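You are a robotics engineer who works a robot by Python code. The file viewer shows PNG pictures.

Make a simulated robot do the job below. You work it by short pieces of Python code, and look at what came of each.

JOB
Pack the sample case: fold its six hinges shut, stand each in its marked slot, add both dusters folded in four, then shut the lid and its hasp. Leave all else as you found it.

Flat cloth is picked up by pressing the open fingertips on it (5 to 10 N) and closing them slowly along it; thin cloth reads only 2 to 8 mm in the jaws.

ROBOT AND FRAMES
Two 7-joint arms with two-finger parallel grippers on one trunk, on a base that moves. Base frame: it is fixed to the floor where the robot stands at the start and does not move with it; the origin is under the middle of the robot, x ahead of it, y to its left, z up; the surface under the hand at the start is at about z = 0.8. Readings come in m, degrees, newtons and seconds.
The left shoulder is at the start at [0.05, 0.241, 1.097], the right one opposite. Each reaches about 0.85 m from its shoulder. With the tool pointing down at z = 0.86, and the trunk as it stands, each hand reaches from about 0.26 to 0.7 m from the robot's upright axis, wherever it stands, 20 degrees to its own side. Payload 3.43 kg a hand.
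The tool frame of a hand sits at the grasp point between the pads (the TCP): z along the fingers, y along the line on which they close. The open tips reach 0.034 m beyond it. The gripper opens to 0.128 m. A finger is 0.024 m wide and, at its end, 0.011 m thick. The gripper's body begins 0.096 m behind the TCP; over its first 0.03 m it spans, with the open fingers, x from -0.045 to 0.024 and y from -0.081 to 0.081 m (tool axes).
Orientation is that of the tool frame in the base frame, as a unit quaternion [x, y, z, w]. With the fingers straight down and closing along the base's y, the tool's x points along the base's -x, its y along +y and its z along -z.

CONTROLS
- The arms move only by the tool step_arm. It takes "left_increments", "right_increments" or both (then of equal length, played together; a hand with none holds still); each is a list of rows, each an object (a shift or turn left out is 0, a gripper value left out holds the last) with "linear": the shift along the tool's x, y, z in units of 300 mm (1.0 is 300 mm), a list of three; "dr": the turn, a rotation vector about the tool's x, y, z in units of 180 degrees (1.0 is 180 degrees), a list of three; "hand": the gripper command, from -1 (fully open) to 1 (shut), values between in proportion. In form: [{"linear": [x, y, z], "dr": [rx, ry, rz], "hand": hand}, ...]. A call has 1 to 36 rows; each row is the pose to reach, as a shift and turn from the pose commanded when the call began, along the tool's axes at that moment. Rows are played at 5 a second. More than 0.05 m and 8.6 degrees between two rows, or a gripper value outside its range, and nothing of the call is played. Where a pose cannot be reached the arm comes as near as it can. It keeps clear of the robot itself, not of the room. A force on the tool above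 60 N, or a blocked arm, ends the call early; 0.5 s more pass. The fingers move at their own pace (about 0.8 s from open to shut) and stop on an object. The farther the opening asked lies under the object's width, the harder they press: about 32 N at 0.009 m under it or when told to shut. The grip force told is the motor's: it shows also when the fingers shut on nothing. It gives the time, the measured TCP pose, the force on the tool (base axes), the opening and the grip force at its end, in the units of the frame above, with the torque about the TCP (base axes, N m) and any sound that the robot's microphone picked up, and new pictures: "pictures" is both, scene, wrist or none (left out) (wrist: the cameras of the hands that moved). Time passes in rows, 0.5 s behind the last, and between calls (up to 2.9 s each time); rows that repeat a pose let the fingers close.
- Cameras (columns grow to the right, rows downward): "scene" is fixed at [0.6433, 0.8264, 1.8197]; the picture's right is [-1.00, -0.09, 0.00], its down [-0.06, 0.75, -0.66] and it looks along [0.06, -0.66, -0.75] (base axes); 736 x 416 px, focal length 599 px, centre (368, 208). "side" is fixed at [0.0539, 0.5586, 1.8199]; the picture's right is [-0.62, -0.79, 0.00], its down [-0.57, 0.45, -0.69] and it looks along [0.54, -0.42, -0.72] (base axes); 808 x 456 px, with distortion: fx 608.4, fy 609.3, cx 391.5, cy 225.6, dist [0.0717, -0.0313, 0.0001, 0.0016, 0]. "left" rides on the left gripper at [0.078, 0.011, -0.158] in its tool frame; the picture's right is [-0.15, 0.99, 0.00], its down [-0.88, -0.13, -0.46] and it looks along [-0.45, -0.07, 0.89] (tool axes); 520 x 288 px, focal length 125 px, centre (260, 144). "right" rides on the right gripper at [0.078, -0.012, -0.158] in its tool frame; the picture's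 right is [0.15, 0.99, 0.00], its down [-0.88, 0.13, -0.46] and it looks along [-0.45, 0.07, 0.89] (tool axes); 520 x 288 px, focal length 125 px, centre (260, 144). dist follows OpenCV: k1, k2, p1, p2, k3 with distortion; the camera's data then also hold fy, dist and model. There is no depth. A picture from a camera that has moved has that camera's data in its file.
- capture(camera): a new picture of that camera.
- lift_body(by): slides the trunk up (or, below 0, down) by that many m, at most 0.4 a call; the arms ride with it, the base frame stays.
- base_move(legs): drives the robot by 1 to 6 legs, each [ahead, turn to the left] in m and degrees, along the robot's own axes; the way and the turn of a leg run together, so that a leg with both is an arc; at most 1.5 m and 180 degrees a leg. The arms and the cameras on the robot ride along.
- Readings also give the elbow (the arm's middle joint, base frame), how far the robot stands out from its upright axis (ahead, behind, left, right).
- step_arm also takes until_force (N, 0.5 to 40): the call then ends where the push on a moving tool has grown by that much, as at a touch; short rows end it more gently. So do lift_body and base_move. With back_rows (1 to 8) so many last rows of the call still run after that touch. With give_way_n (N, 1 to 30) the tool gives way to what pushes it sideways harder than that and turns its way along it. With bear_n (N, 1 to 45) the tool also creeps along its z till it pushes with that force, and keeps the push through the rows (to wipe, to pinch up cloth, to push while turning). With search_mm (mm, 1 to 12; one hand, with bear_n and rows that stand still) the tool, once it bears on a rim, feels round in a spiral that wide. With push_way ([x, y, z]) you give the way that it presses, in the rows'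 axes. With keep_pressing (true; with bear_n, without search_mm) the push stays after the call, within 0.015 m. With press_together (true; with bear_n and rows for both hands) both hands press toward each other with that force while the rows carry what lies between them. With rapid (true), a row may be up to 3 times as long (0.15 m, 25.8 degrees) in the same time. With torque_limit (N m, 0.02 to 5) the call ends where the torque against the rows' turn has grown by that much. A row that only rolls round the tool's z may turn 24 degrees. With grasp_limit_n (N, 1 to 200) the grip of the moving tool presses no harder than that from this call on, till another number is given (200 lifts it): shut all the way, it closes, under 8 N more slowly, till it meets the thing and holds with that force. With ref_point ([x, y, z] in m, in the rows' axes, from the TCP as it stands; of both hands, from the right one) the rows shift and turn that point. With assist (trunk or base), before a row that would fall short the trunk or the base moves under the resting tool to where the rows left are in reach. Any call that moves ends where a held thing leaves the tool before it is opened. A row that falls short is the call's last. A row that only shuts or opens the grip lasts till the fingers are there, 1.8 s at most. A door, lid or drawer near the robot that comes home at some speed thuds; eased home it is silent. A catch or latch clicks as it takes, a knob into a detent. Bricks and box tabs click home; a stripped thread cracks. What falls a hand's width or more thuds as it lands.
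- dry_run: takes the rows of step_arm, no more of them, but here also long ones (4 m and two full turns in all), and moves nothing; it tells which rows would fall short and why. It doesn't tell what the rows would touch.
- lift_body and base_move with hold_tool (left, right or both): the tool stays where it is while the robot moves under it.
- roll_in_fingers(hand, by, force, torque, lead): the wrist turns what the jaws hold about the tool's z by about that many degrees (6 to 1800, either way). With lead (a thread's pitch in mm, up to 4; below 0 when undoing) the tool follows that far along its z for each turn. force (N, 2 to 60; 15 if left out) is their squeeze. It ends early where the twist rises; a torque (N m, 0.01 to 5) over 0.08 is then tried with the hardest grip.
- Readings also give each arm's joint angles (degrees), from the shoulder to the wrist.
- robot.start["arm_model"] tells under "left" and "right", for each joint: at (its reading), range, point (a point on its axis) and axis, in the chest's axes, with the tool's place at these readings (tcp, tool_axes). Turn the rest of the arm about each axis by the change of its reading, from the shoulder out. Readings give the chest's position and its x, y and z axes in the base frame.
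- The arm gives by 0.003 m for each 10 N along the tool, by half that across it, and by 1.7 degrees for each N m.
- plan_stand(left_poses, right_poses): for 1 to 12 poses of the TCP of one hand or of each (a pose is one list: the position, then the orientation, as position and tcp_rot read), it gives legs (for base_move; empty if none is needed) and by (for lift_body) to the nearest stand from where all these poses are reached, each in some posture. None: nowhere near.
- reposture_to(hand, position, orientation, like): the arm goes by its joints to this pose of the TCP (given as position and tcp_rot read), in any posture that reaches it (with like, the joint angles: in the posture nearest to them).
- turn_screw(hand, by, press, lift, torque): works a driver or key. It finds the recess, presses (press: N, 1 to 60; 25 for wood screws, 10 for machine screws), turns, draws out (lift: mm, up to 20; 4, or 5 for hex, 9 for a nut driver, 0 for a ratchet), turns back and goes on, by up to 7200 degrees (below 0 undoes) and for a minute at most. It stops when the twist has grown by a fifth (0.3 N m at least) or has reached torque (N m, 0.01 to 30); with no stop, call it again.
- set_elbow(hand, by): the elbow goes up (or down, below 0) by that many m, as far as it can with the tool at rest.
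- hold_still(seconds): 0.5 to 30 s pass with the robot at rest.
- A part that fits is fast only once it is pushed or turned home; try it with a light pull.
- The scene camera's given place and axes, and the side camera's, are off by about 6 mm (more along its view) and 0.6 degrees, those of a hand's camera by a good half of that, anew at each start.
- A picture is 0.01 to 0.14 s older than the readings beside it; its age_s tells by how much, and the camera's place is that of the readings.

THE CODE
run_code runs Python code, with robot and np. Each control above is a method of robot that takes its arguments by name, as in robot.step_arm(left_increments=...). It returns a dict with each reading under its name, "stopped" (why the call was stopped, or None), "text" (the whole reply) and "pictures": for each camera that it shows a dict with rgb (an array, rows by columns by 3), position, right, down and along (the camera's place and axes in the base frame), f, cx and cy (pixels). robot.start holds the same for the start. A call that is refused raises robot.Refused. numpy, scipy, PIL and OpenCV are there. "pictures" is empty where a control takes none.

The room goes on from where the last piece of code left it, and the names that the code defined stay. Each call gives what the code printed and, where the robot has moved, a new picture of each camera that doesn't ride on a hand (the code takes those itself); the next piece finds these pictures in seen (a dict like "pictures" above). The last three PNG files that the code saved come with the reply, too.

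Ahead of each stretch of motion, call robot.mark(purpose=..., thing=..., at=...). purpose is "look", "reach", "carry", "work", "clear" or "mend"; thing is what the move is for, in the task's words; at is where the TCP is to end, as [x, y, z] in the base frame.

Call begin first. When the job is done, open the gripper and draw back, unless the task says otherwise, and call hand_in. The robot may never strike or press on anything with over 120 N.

Request:
begin()

```text
The code runs in /workdir/runs/start0.
time_s: 0.0
left_position: [0.4486, 0.3226, 0.9857]
left_tcp_rot: [0.0, 1.0, -0.001, 0.0]
left_ft_force: [0.0, 0.0, 0.0]
left_torque: [0.0, 0.0, 0.0]
left_opening: 0.1279
left_grasp_force: 0.0
left_joint angles: [117.7, 59.1, -103.5, 99.3, -74.4, 98.0, -140.3]
left_elbow: [0.208, 0.497, 1.174]
right_position: [0.429, -0.1001, 0.9513]
right_tcp_rot: [0.0, 1.0, 0.0, 0.0]
right_ft_force: [0.0, 0.0, 0.0]
right_torque: [0.0, 0.0, 0.0]
right_opening: 0.1279
right_grasp_force: 0.0
right_joint angles: [100.6, 30.1, -86.5, 102.2, -79.1, 96.5, -106.9]
right_elbow: [0.323, -0.379, 1.149]
trunk travel left (down, up): [-0.268, 0.133]
robot x, y, heading: [-0.0026, 0.0002, 0.2]
stands out: [0.5, 0.28, 0.56, 0.44]
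chest position: [-0.0, 0.0, 1.0966]
chest axes: [[1.0, 0.0, 0.0], [0.0, 1.0, 0.0], [0.0, 0.0, 1.0]]
at 0 s; pictures: scene, side
```

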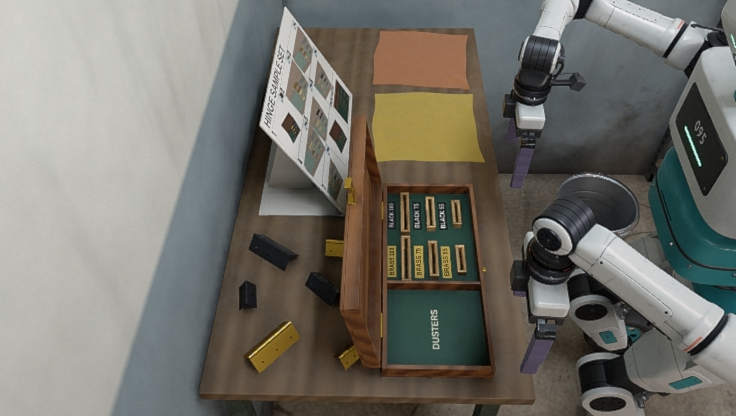

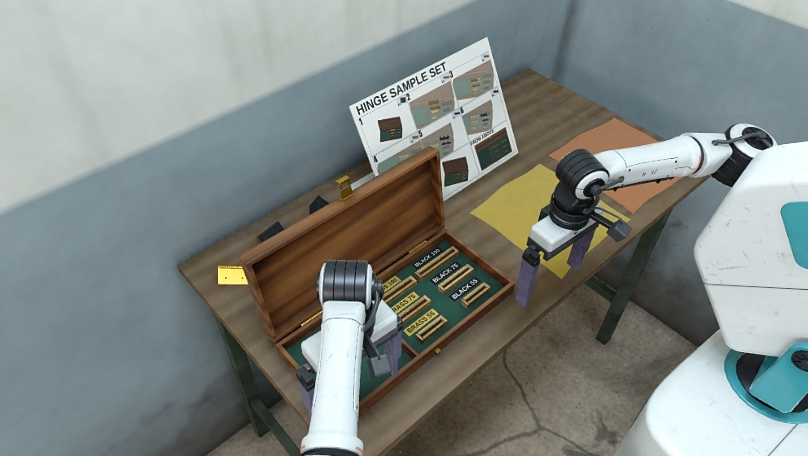

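```python
from PIL import Image
import cv2, json
print(robot.start.keys())
print(robot.start['text'])
print(robot.start['arm_model'])
P={}
for c in ['scene','side','left','right']:
    r=robot.capture(camera=c)
    P[c]=r['pictures'][c]
    print(c,{k:v for k,v in P[c].items() if k!='rgb'})
def save(p,name,box=None,s=2):
    im=Image.fromarray(p['rgb'] if isinstance(p,dict) else p)
    if box: im=im.crop(box)
    im=im.resize((int(im.width*s),int(im.height*s)),Image.LANCZOS)
    im.save(name)
save(P['scene'],'a.png',(180,0,560,416),3)
save(P['left'],'b.png',None,3)
save(P['right'],'c.png',None,3)
```

```text
dict_keys(['stopped', 'text', 'time_s', 'left_position', 'left_tcp_rot', 'left_ft_force', 'left_torque', 'left_opening', 'left_grasp_force', 'left_joint angles', 'left_elbow', 'right_position', 'right_tcp_rot', 'right_ft_force', 'right_torque', 'right_opening', 'right_grasp_force', 'right_joint angles', 'right_elbow', 'trunk travel left (down, up)', 'robot x, y, heading', 'stands out', 'chest position', 'chest axes', 'pictures', 'arm_model'])
time_s: 0.0
left_position: [0.4486, 0.3226, 0.9857]
left_tcp_rot: [0.0, 1.0, -0.001, 0.0]
left_ft_force: [0.0, 0.0, 0.0]
left_torque: [0.0, 0.0, 0.0]
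left_opening: 0.1279
left_grasp_force: 0.0
left_joint angles: [117.7, 59.1, -103.5, 99.3, -74.4, 98.0, -140.3]
left_elbow: [0.208, 0.497, 1.174]
right_position: [0.429, -0.1001, 0.9513]
right_tcp_rot: [0.0, 1.0, 0.0, 0.0]
right_ft_force: [0.0, 0.0, 0.0]
right_torque: [0.0, 0.0, 0.0]
right_opening: 0.1279
right_grasp_force: 0.0
right_joint angles: [100.6, 30.1, -86.5, 102.2, -79.1, 96.5, -106.9]
right_elbow: [0.323, -0.379, 1.149]
trunk travel left (down, up): [-0.268, 0.133]
robot x, y, heading: [-0.0026, 0.0002, 0.2]
stands out: [0.5, 0.28, 0.56, 0.44]
chest position: [-0.0, 0.0, 1.0966]
chest axes: [[1.0, 0.0, 0.0], [0.0, 1.0, 0.0], [0.0, 0.0, 1.0]]
{'left': {'at': [117.67, 59.06, -103.45, 99.28, -74.45, 98.02, -140.31], 'range': [[-66.0, 170.0], [-23.0, 147.0], [-147.0, 147.0], [2.0, 144.0], [-164.0, 164.0], [-115.0, 115.0], [-172.0, 172.0]], 'point': [[0.05, 0.1767, 0.0], [0.05, 0.2411, 0.0], [0.0924, 0.3209, 0.0222], [0.2081, 0.497, 0.0776], [0.293, 0.4517, 0.0964], [0.4485, 0.3228, 0.125], [0.4485, 0.3227, 0.07]], 'axis': [[0.0, -1.0, 0.0], [-0.4643, 0.0, 0.8857], [-0.4554, -0.8577, -0.2388], [0.2748, 0.1196, -0.954], [-0.7623, 0.6318, -0.1404], [0.6382, 0.7699, -0.0006], [-0.0002, 0.001, 1.0]], 'slides': [False, False, False, False, False, False, False], 'tcp': [0.4486, 0.3226, -0.111], 'tool_axes': [[-1.0, -0.0006, -0.0002], [-0.0006, 1.0, -0.001], [0.0002, -0.001, -1.0]]}, 'right': {'at': [100.61, 30.08, -86.51, 102.21, -79.1, 96.55, -106.95], 'range': [[-66.0, 170.0], [-23.0, 147.0], [-147.0, 147.0], [2.0, 144.0], [-164.0, 164.0], [-115.0, 115.0], [-172.0, 172.0]], 'point': [[0.05, -0.1768, 0.0], [0.05, -0.2412, 0.0], [0.1291, -0.2878, 0.0148], [0.3233, -0.3792, 0.0524], [0.3698, -0.2942, 0.0672], [0.4289, -0.1003, 0.0906], [0.4289, -0.1003, 0.0356]], 'axis': [[0.0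, -1.0, 0.0], [0.1842, 0.0, -0.9829], [0.8506, -0.5011, 0.1594], [-0.2138, -0.0526, 0.9755], [0.2898, 0.9502, 0.1148], [-0.9565, 0.2917, -0.0001], [0.0003, 0.0007, -1.0]], 'slides': [False, False, False, False, False, False, False], 'tcp': [0.4289, -0.1002, -0.1454], 'tool_axes': [[-1.0, 0.0002, -0.0003], [0.0002, 1.0, 0.0007], [0.0003, 0.0007, -1.0]]}}
scene {'position': array([0.6433, 0.8264, 1.8197]), 'right': array([-0.9963, -0.086 ,  0.    ]), 'down': array([-0.0647,  0.749 , -0.6594]), 'along': array([ 0.0567, -0.6569, -0.7518]), 'f': 599.2, 'cx': 368.0, 'cy': 208.0, 'age_s': 0.13}
side {'position': array([0.0539, 0.5586, 1.8199]), 'right': array([-0.6162, -0.7876,  0.    ]), 'down': array([-0.571 ,  0.4467, -0.6888]), 'along': array([ 0.5425, -0.4244, -0.7249]), 'f': 608.4, 'cx': 391.5, 'cy': 225.6, 'fy': 609.3, 'dist': array([ 0.0717, -0.0313,  0.0001,  0.0016,  0.    ]), 'model': 'radial', 'age_s': 0.122}
left {'position': array([0.3717, 0.3338, 1.1437]), 'right': array([1.453e-01, 9.894e-01, 3.000e-04]), 'down': array([ 0.8804, -0.1294,  0.4563]), 'along': array([ 0.4515, -0.0661, -0.8898]), 'f': 124.9, 'cx': 260.0, 'cy': 144.0, 'age_s': 0.117}
right {'position': array([ 0.3506, -0.1116,  1.1096]), 'right': array([-0.1467,  0.9892,  0.0017]), 'down': array([0.8802, 0.1298, 0.4565]), 'along': array([ 0.4514,  0.0684, -0.8897]), 'f': 124.9, 'cx': 260.0, 'cy': 144.0, 'age_s': 0.125}
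at 0 s; pictures: a.png, b.png, c.png
```

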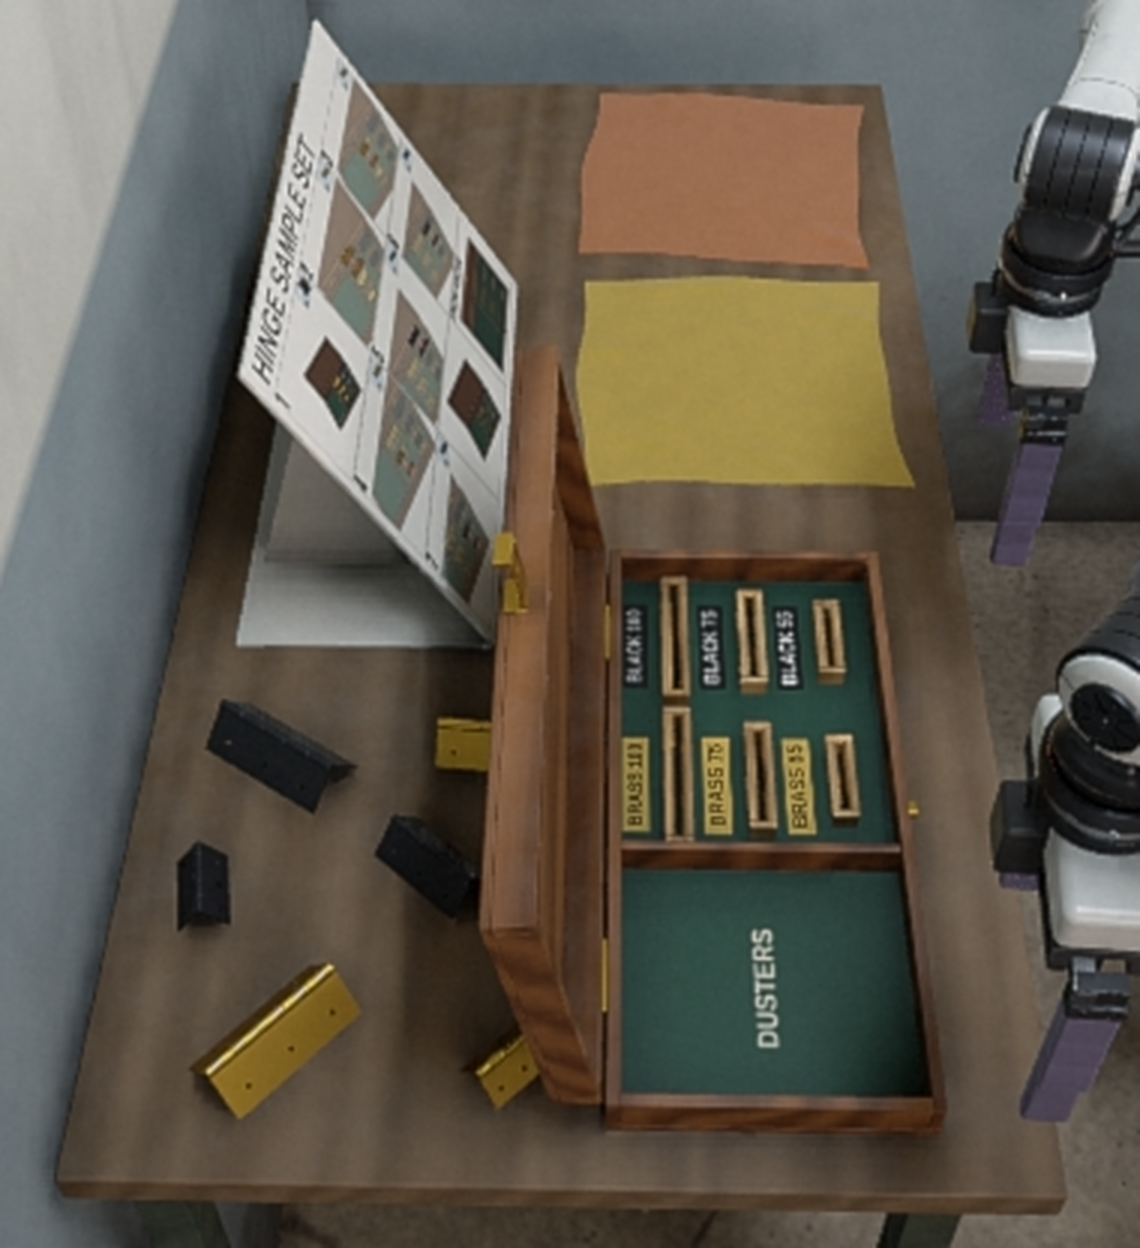

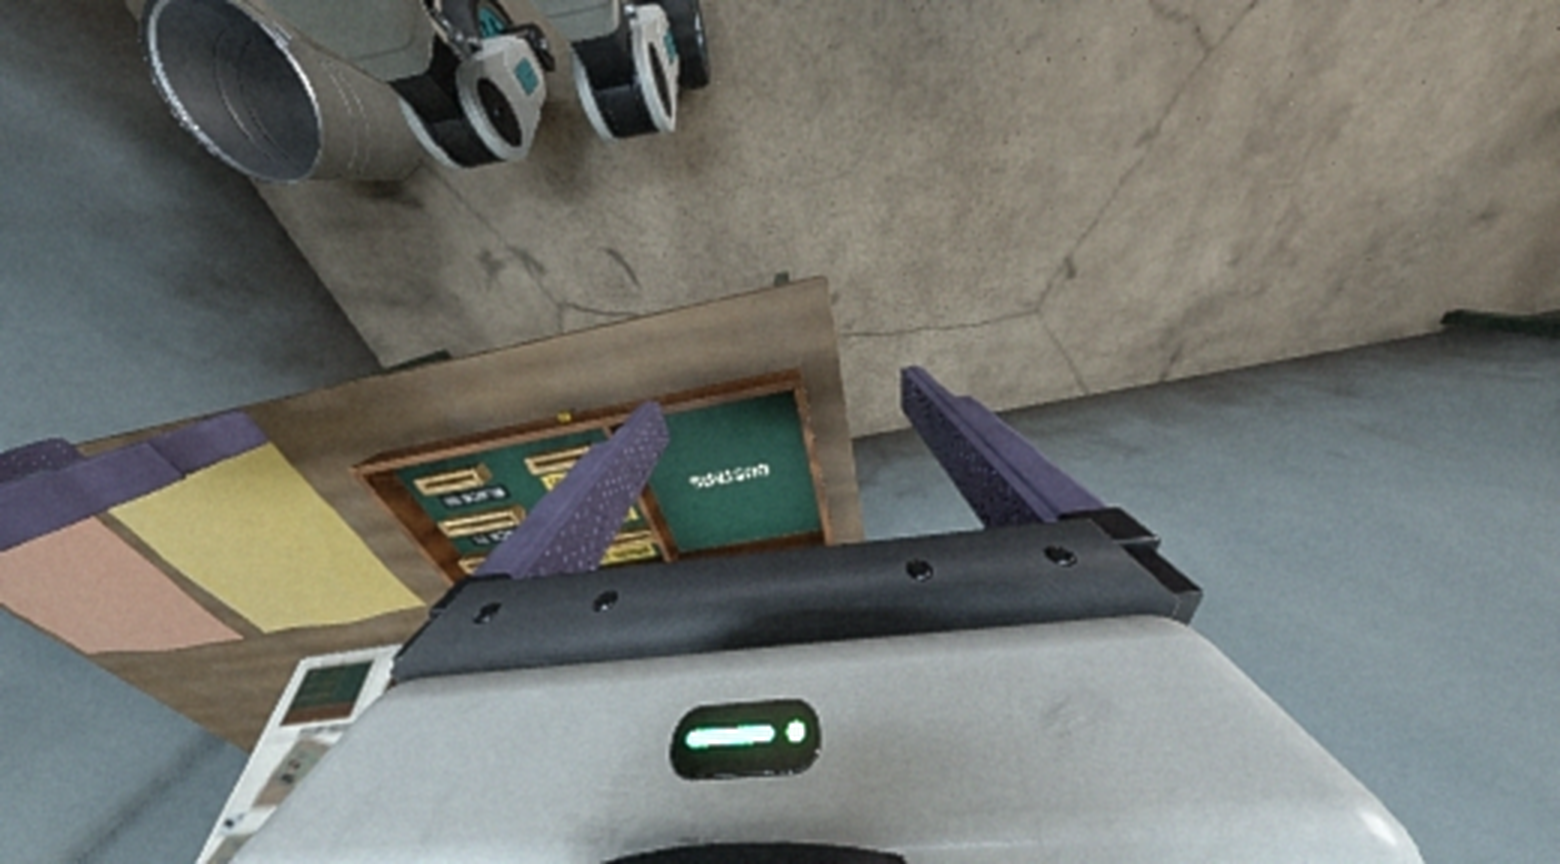

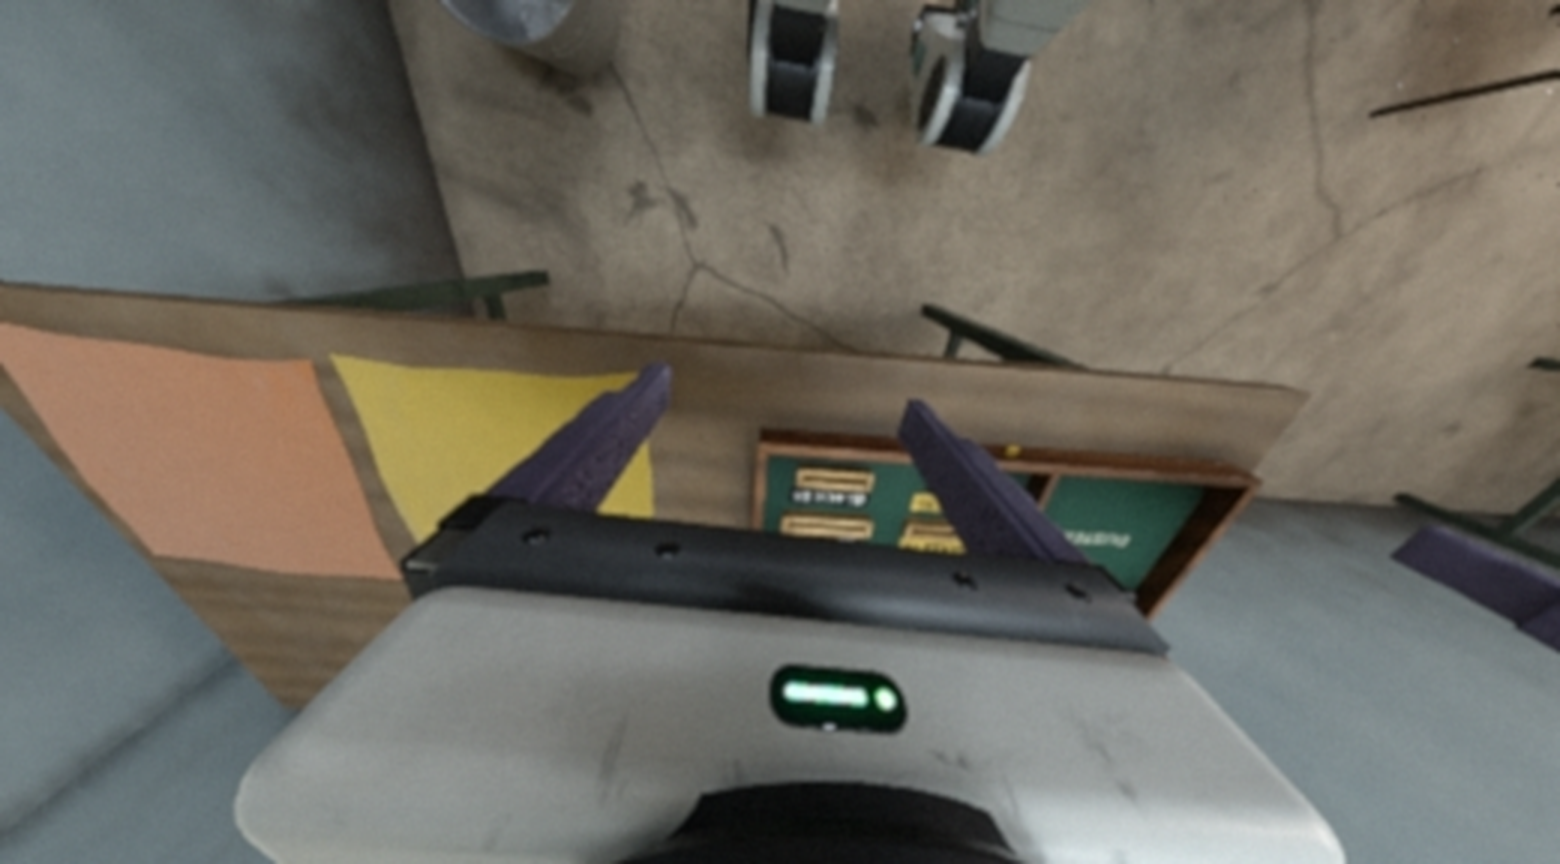

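```python
def cap(c,n=1):
    ps=[robot.capture(camera=c)['pictures'][c] for i in range(n)]
    p=dict(ps[-1]); p['rgb']=np.clip(np.mean([q['rgb'].astype(float) for q in ps],0)+.5,0,255).astype(np.uint8)
    return p
S0=cap('scene',12); D0=cap('side',12); L0=cap('left',8); R0=cap('right',8)
save(D0,'a.png',(340,25,530,205),7)
im=Image.fromarray(S0['rgb']).crop((250,0,370,220)).resize((120*7,220*7),Image.LANCZOS).rotate(-90,expand=True); im.save('b.png')
save(D0,'c.png',(200,130,540,420),4)
```

```text
at 0 s; pictures: a.png, b.png, c.png
```

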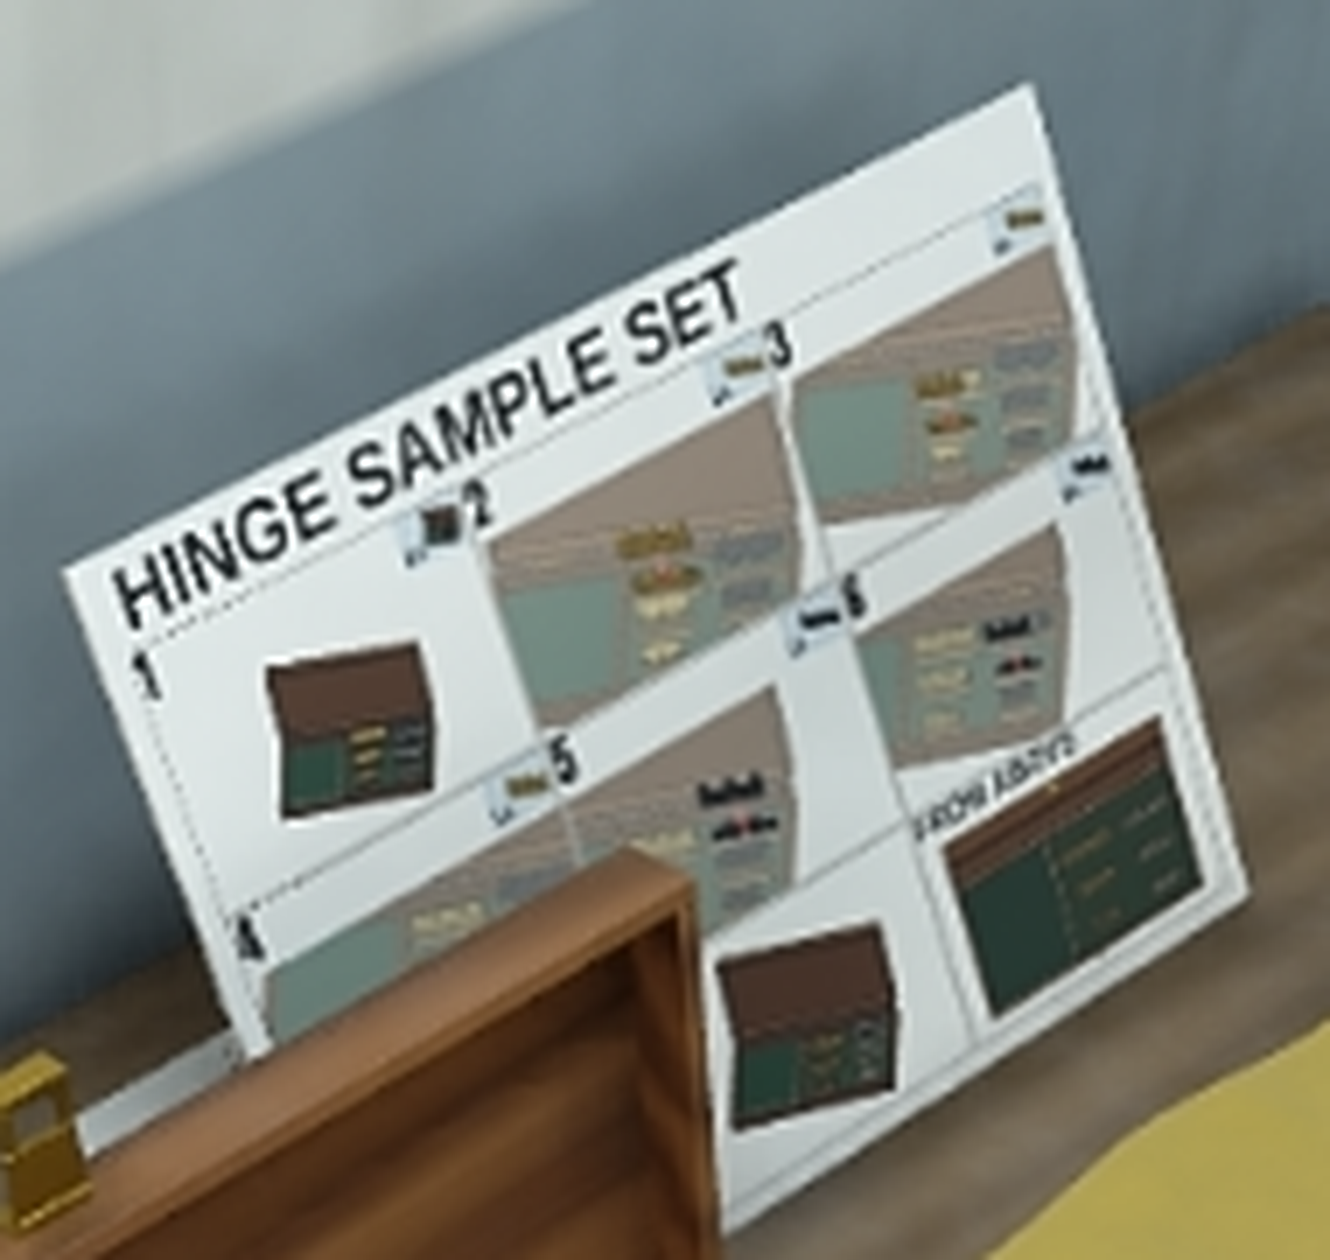

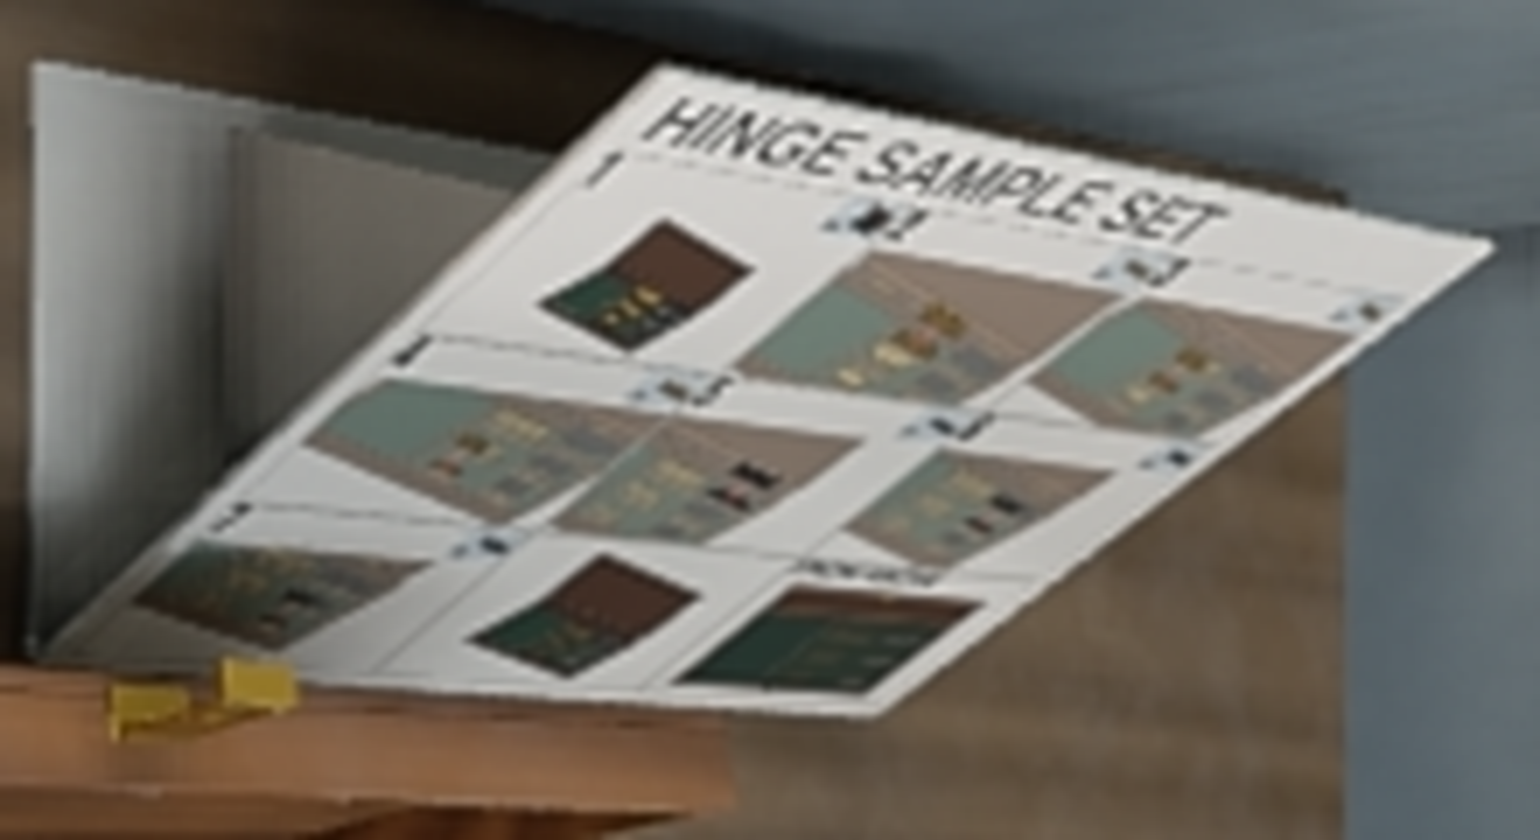

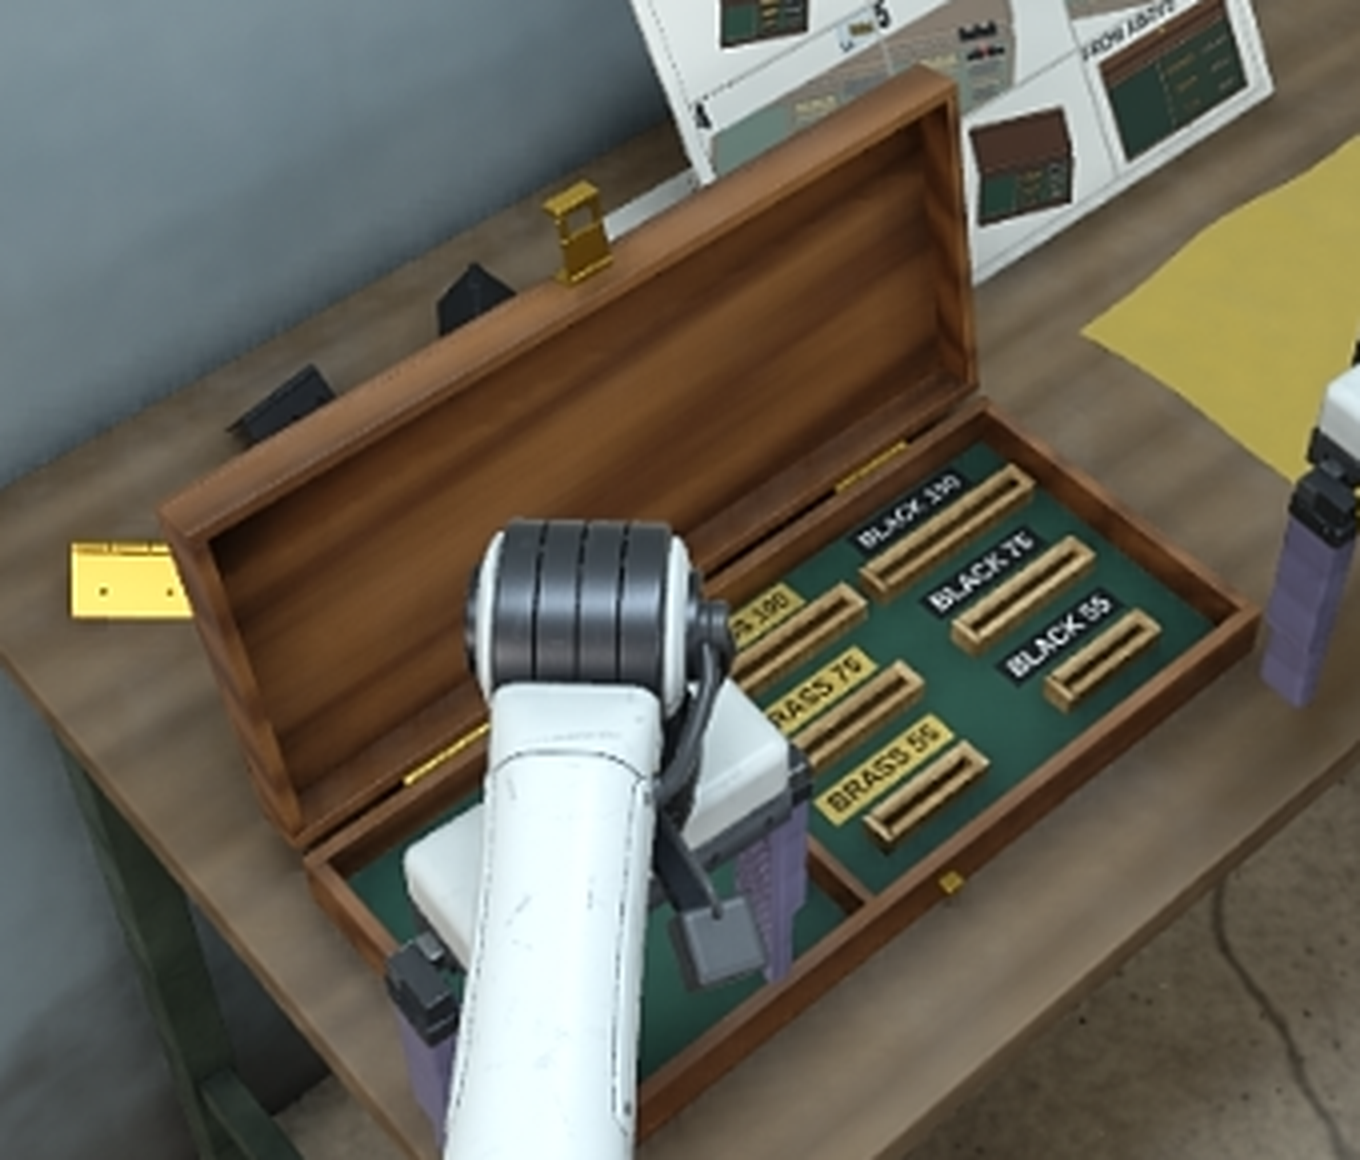

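```python
from PIL import ImageDraw
from scipy.spatial.transform import Rotation as Rot, Slerp
from scipy.optimize import least_squares
def ray(p,u,v):
    if 'dist' in p:
        K=np.array([[p['f'],0,p['cx']],[0,p['fy'],p['cy']],[0,0,1]])
        x,y=cv2.undistortPoints(np.array([[[u,v]]],float),K,np.array(p['dist']))[0,0]
    else: x,y=(u-p['cx'])/p['f'],(v-p['cy'])/p['f']
    d=x*np.array(p['right'])+y*np.array(p['down'])+np.array(p['along'])
    return np.array(p['position']),d/np.linalg.norm(d)
def onz(p,u,v,z):
    o,d=ray(p,u,v); return o+d*(z-o[2])/d[2]
def proj(p,X):
    X=np.atleast_2d(X)-p['position']
    x=X@p['right']/(X@p['along']); y=X@p['down']/(X@p['along'])
    if 'dist' in p:
        k1,k2,p1,p2,k3=p['dist']; r2=x*x+y*y; g=1+k1*r2+k2*r2*r2+k3*r2**3
        x,y=x*g+2*p1*x*y+p2*(r2+2*x*x), y*g+p1*(r2+2*y*y)+2*p2*x*y
    return np.stack([p['f']*x+p['cx'],p.get('fy',p['f'])*y+p['cy']],1)
def tri(obs):
    A=np.zeros((3,3));b=np.zeros(3)
    for p,u,v in obs:
        o,d=ray(p,u,v); M=np.eye(3)-np.outer(d,d); A+=M; b+=M@o
    X=np.linalg.solve(A,b)
    return X,[ (proj(p,X)[0]-[u,v]).round(1) for p,u,v in obs]
def zoom(p,name,box,s,step=10,pts=None,lines=None,gamma=1.0):
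    a=p['rgb']
    if gamma!=1: a=(255*(a/255.)**gamma).astype(np.uint8)
    im=Image.fromarray(a).crop(box); im=im.resize((int(im.width*s),int(im.height*s)),Image.BICUBIC)
    d=ImageDraw.Draw(im)
    if step:
        for x in range((box[0]//step+1)*step,box[2],step):
            X=(x-box[0])*s; d.line([X,0,X,8],fill='white'); d.text((X+2,8),str(x),fill='yellow')
        for y in range((box[1]//step+1)*step,box[3],step):
            Y=(y-box[1])*s; d.line([0,Y,8,Y],fill='white'); d.text((9,Y-4),str(y),fill='yellow')
    if pts is not None:
        for u,v in proj(p,np.array(pts)):
            X,Y=(u-box[0])*s,(v-box[1])*s; d.ellipse([X-2,Y-2,X+2,Y+2],fill='red')
    if lines is not None:
        for L in lines:
            q=(proj(p,np.array(L))-box[:2])*s; d.line([tuple(x) for x in q],fill=(255,0,255))
    if name: im.save(name)
    return im
zoom(S0,'a.png',(225,220,385,385),8,gamma=0.6)
zoom(S0,'b.png',(370,170,510,390),6)
zoom(D0,'c.png',(370,220,530,370),8)
```

```text
at 0 s; pictures: a.png, b.png, c.png
```

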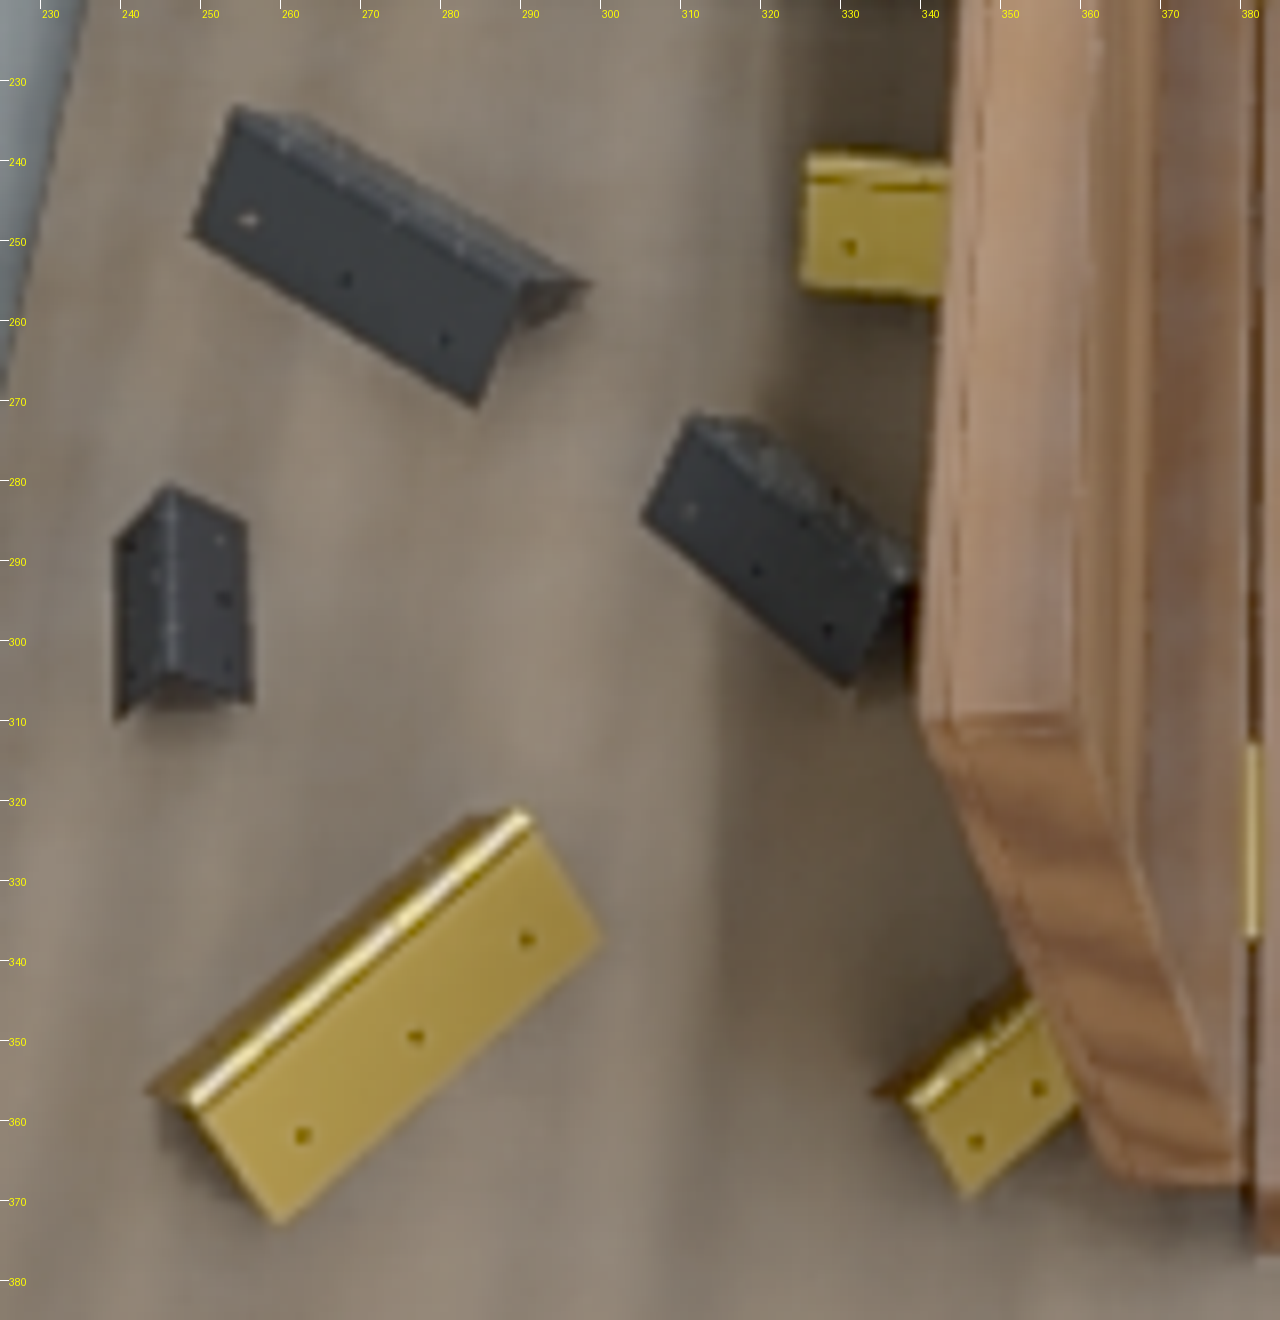

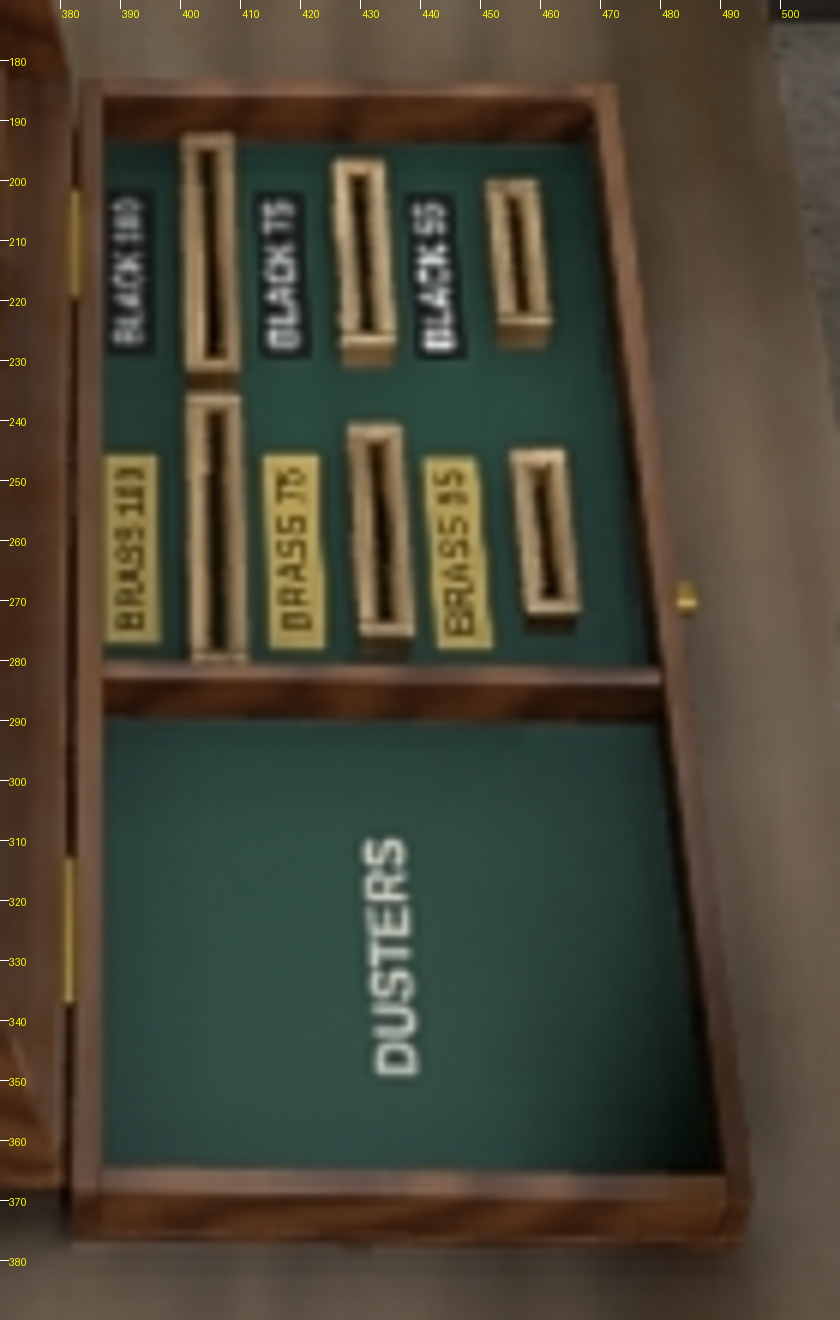

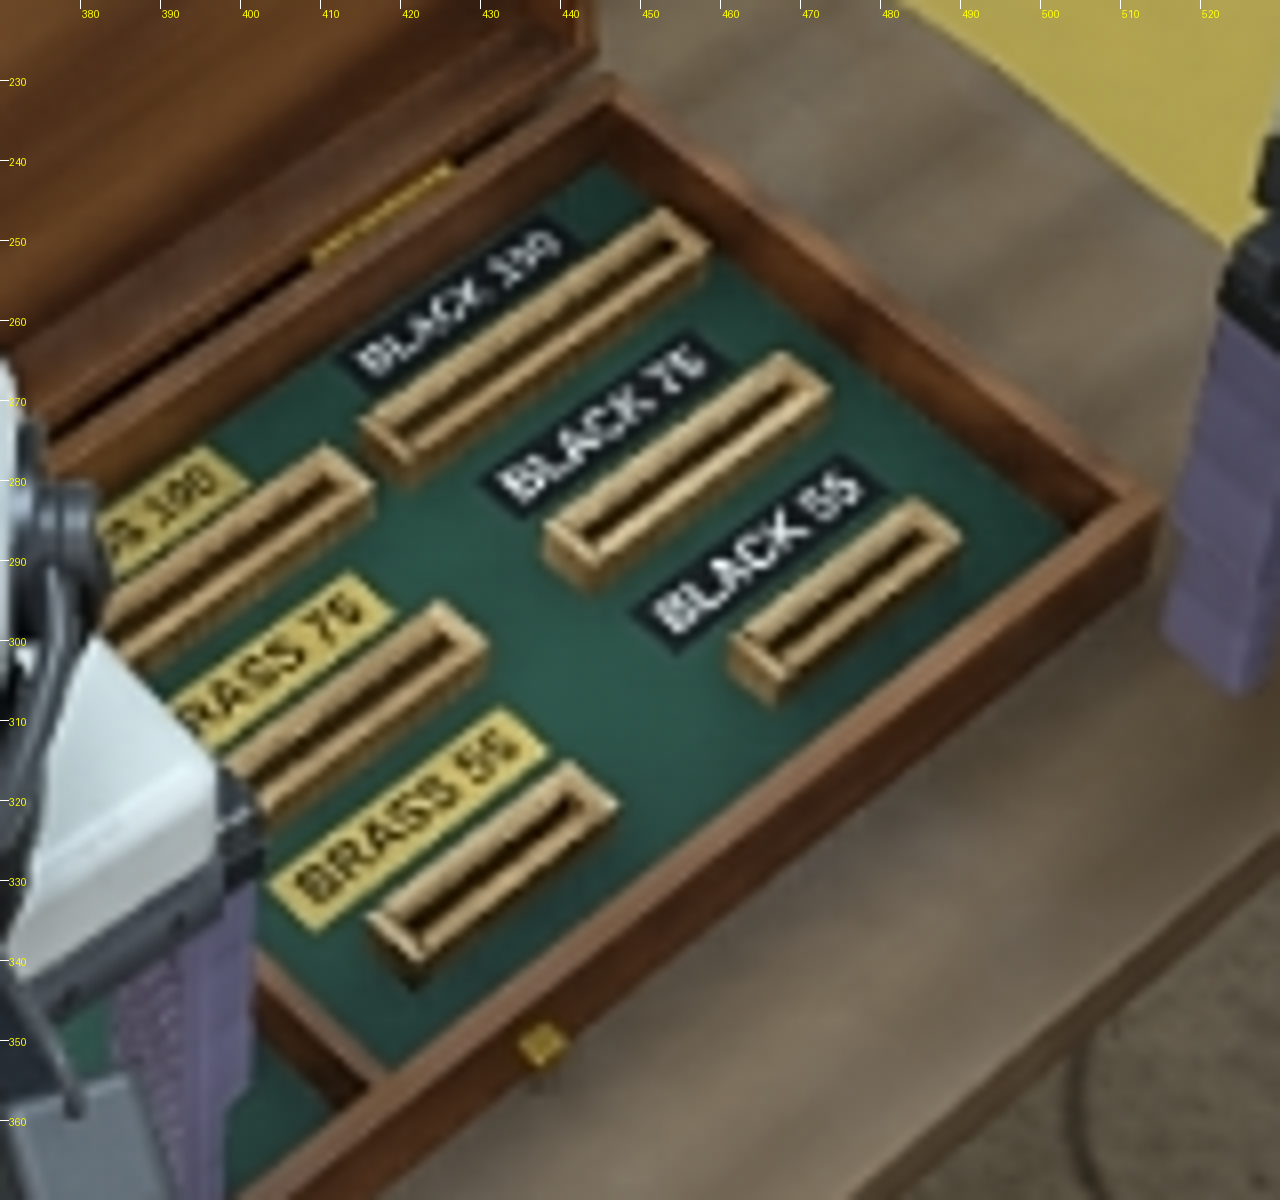

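```python
sb=lambda x,y:(370+x/6,170+y/6)
dc=lambda x,y:(370+x/8,220+y/8)
cor={'case_br':(sb(82,80),dc(608,72)),'case_fr':(sb(614,84),dc(1165,497)),'staple':(sb(686,596),dc(543,1043))}
def addc(n,a,b):
    for i,(x,y) in enumerate(zip(a,b)): cor[n+'_%d'%i]=(sb(*x),dc(*y))
addc('k55',[(485,179),(540,179),(553,324),(497,324)],[(918,497),(964,538),(773,682),(728,640)])
addc('k75',[(331,158),(385,158),(396,345),(339,345)],[(783,350),(832,391),(590,563),(542,522)])
addc('k100',[(181,131),(235,131),(240,372),(184,372)],[(662,205),(712,245),(405,462),(358,420)])
addc('b55',[(509,449),(564,449),(581,614),(524,614)],[(570,759),(620,803),(416,962),(366,916)])
addc('b75',[(346,424),(402,424)],[(441,599),(490,642)])
addc('b100',[(185,393),(241,393)],[(327,445),(376,486)])
for k,(a,b) in cor.items():
    X,e=tri([(S0,*a),(D0,*b)]); print(k,X.round(4),e)
zoom(S0,'a.png',(330,15,510,215),6)
zoom(D0,'b.png',(460,55,740,295),5)
zoom(D0,'c.png',(165,135,455,365),5)
```

```text
case_br [ 0.6877 -0.0854  0.8642] [array([-0.2, -0.6]), array([-0.3,  0.6])]
case_fr [ 0.4936 -0.0962  0.8676] [array([-0.1, -0.4]), array([-0.2,  0.5])]
staple [0.4752 0.1227 0.8564] [array([-0.2, -0.7]), array([-0.4,  0.8])]
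k55_0 [ 0.539  -0.0587  0.8521] [array([-0. , -0.2]), array([-0.1,  0.2])]
k55_1 [ 0.5199 -0.055   0.8579] [array([-0. , -0.1]), array([-0.1,  0.2])]
k55_2 [0.5165 0.0126 0.8581] [array([-0.1, -0.3]), array([-0.1,  0.3])]
k55_3 [0.5353 0.0094 0.8523] [array([-0.1, -0.3]), array([-0.1,  0.3])]
k75_0 [ 0.5949 -0.0647  0.8519] [array([-0.1, -0.3]), array([-0.1,  0.3])]
k75_1 [ 0.5755 -0.0633  0.8552] [array([-0.1, -0.2]), array([-0.1,  0.3])]
k75_2 [0.571  0.0237 0.856 ] [array([-0.2, -0.8]), array([-0.4,  0.9])]
k75_3 [0.5904 0.0221 0.8518] [array([-0.2, -0.7]), array([-0.3,  0.8])]
k100_0 [ 0.6502 -0.0723  0.8535] [array([-0.1, -0.4]), array([-0.2,  0.4])]
k100_1 [ 0.6305 -0.072   0.8556] [array([-0.1, -0.4]), array([-0.2,  0.4])]
k100_2 [0.6244 0.0386 0.8541] [array([-0.3, -0.9]), array([-0.4,  0.9])]
k100_3 [0.6438 0.0379 0.8515] [array([-0.3, -1. ]), array([-0.4,  1. ])]
b55_0 [0.5318 0.0642 0.8529] [array([-0.2, -0.6]), array([-0.3,  0.7])]
b55_1 [0.5136 0.0647 0.8558] [array([-0.2, -0.7]), array([-0.3,  0.7])]
b55_2 [0.5096 0.1317 0.8554] [array([-0.3, -1. ]), array([-0.4,  1. ])]
b55_3 [0.5277 0.1314 0.8526] [array([-0.3, -0.9]), array([-0.4,  0.9])]
b75_0 [0.5872 0.0578 0.8527] [array([-0.2, -0.7]), array([-0.3,  0.7])]
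b75_1 [0.5684 0.0583 0.8554] [array([-0.2, -0.7]), array([-0.3,  0.7])]
b100_0 [0.6427 0.0486 0.852 ] [array([-0.2, -0.6]), array([-0.3,  0.6])]
b100_1 [0.6235 0.0485 0.854 ] [array([-0.2, -0.6]), array([-0.3,  0.7])]
at 0 s; pictures: a.png, b.png, c.png
```

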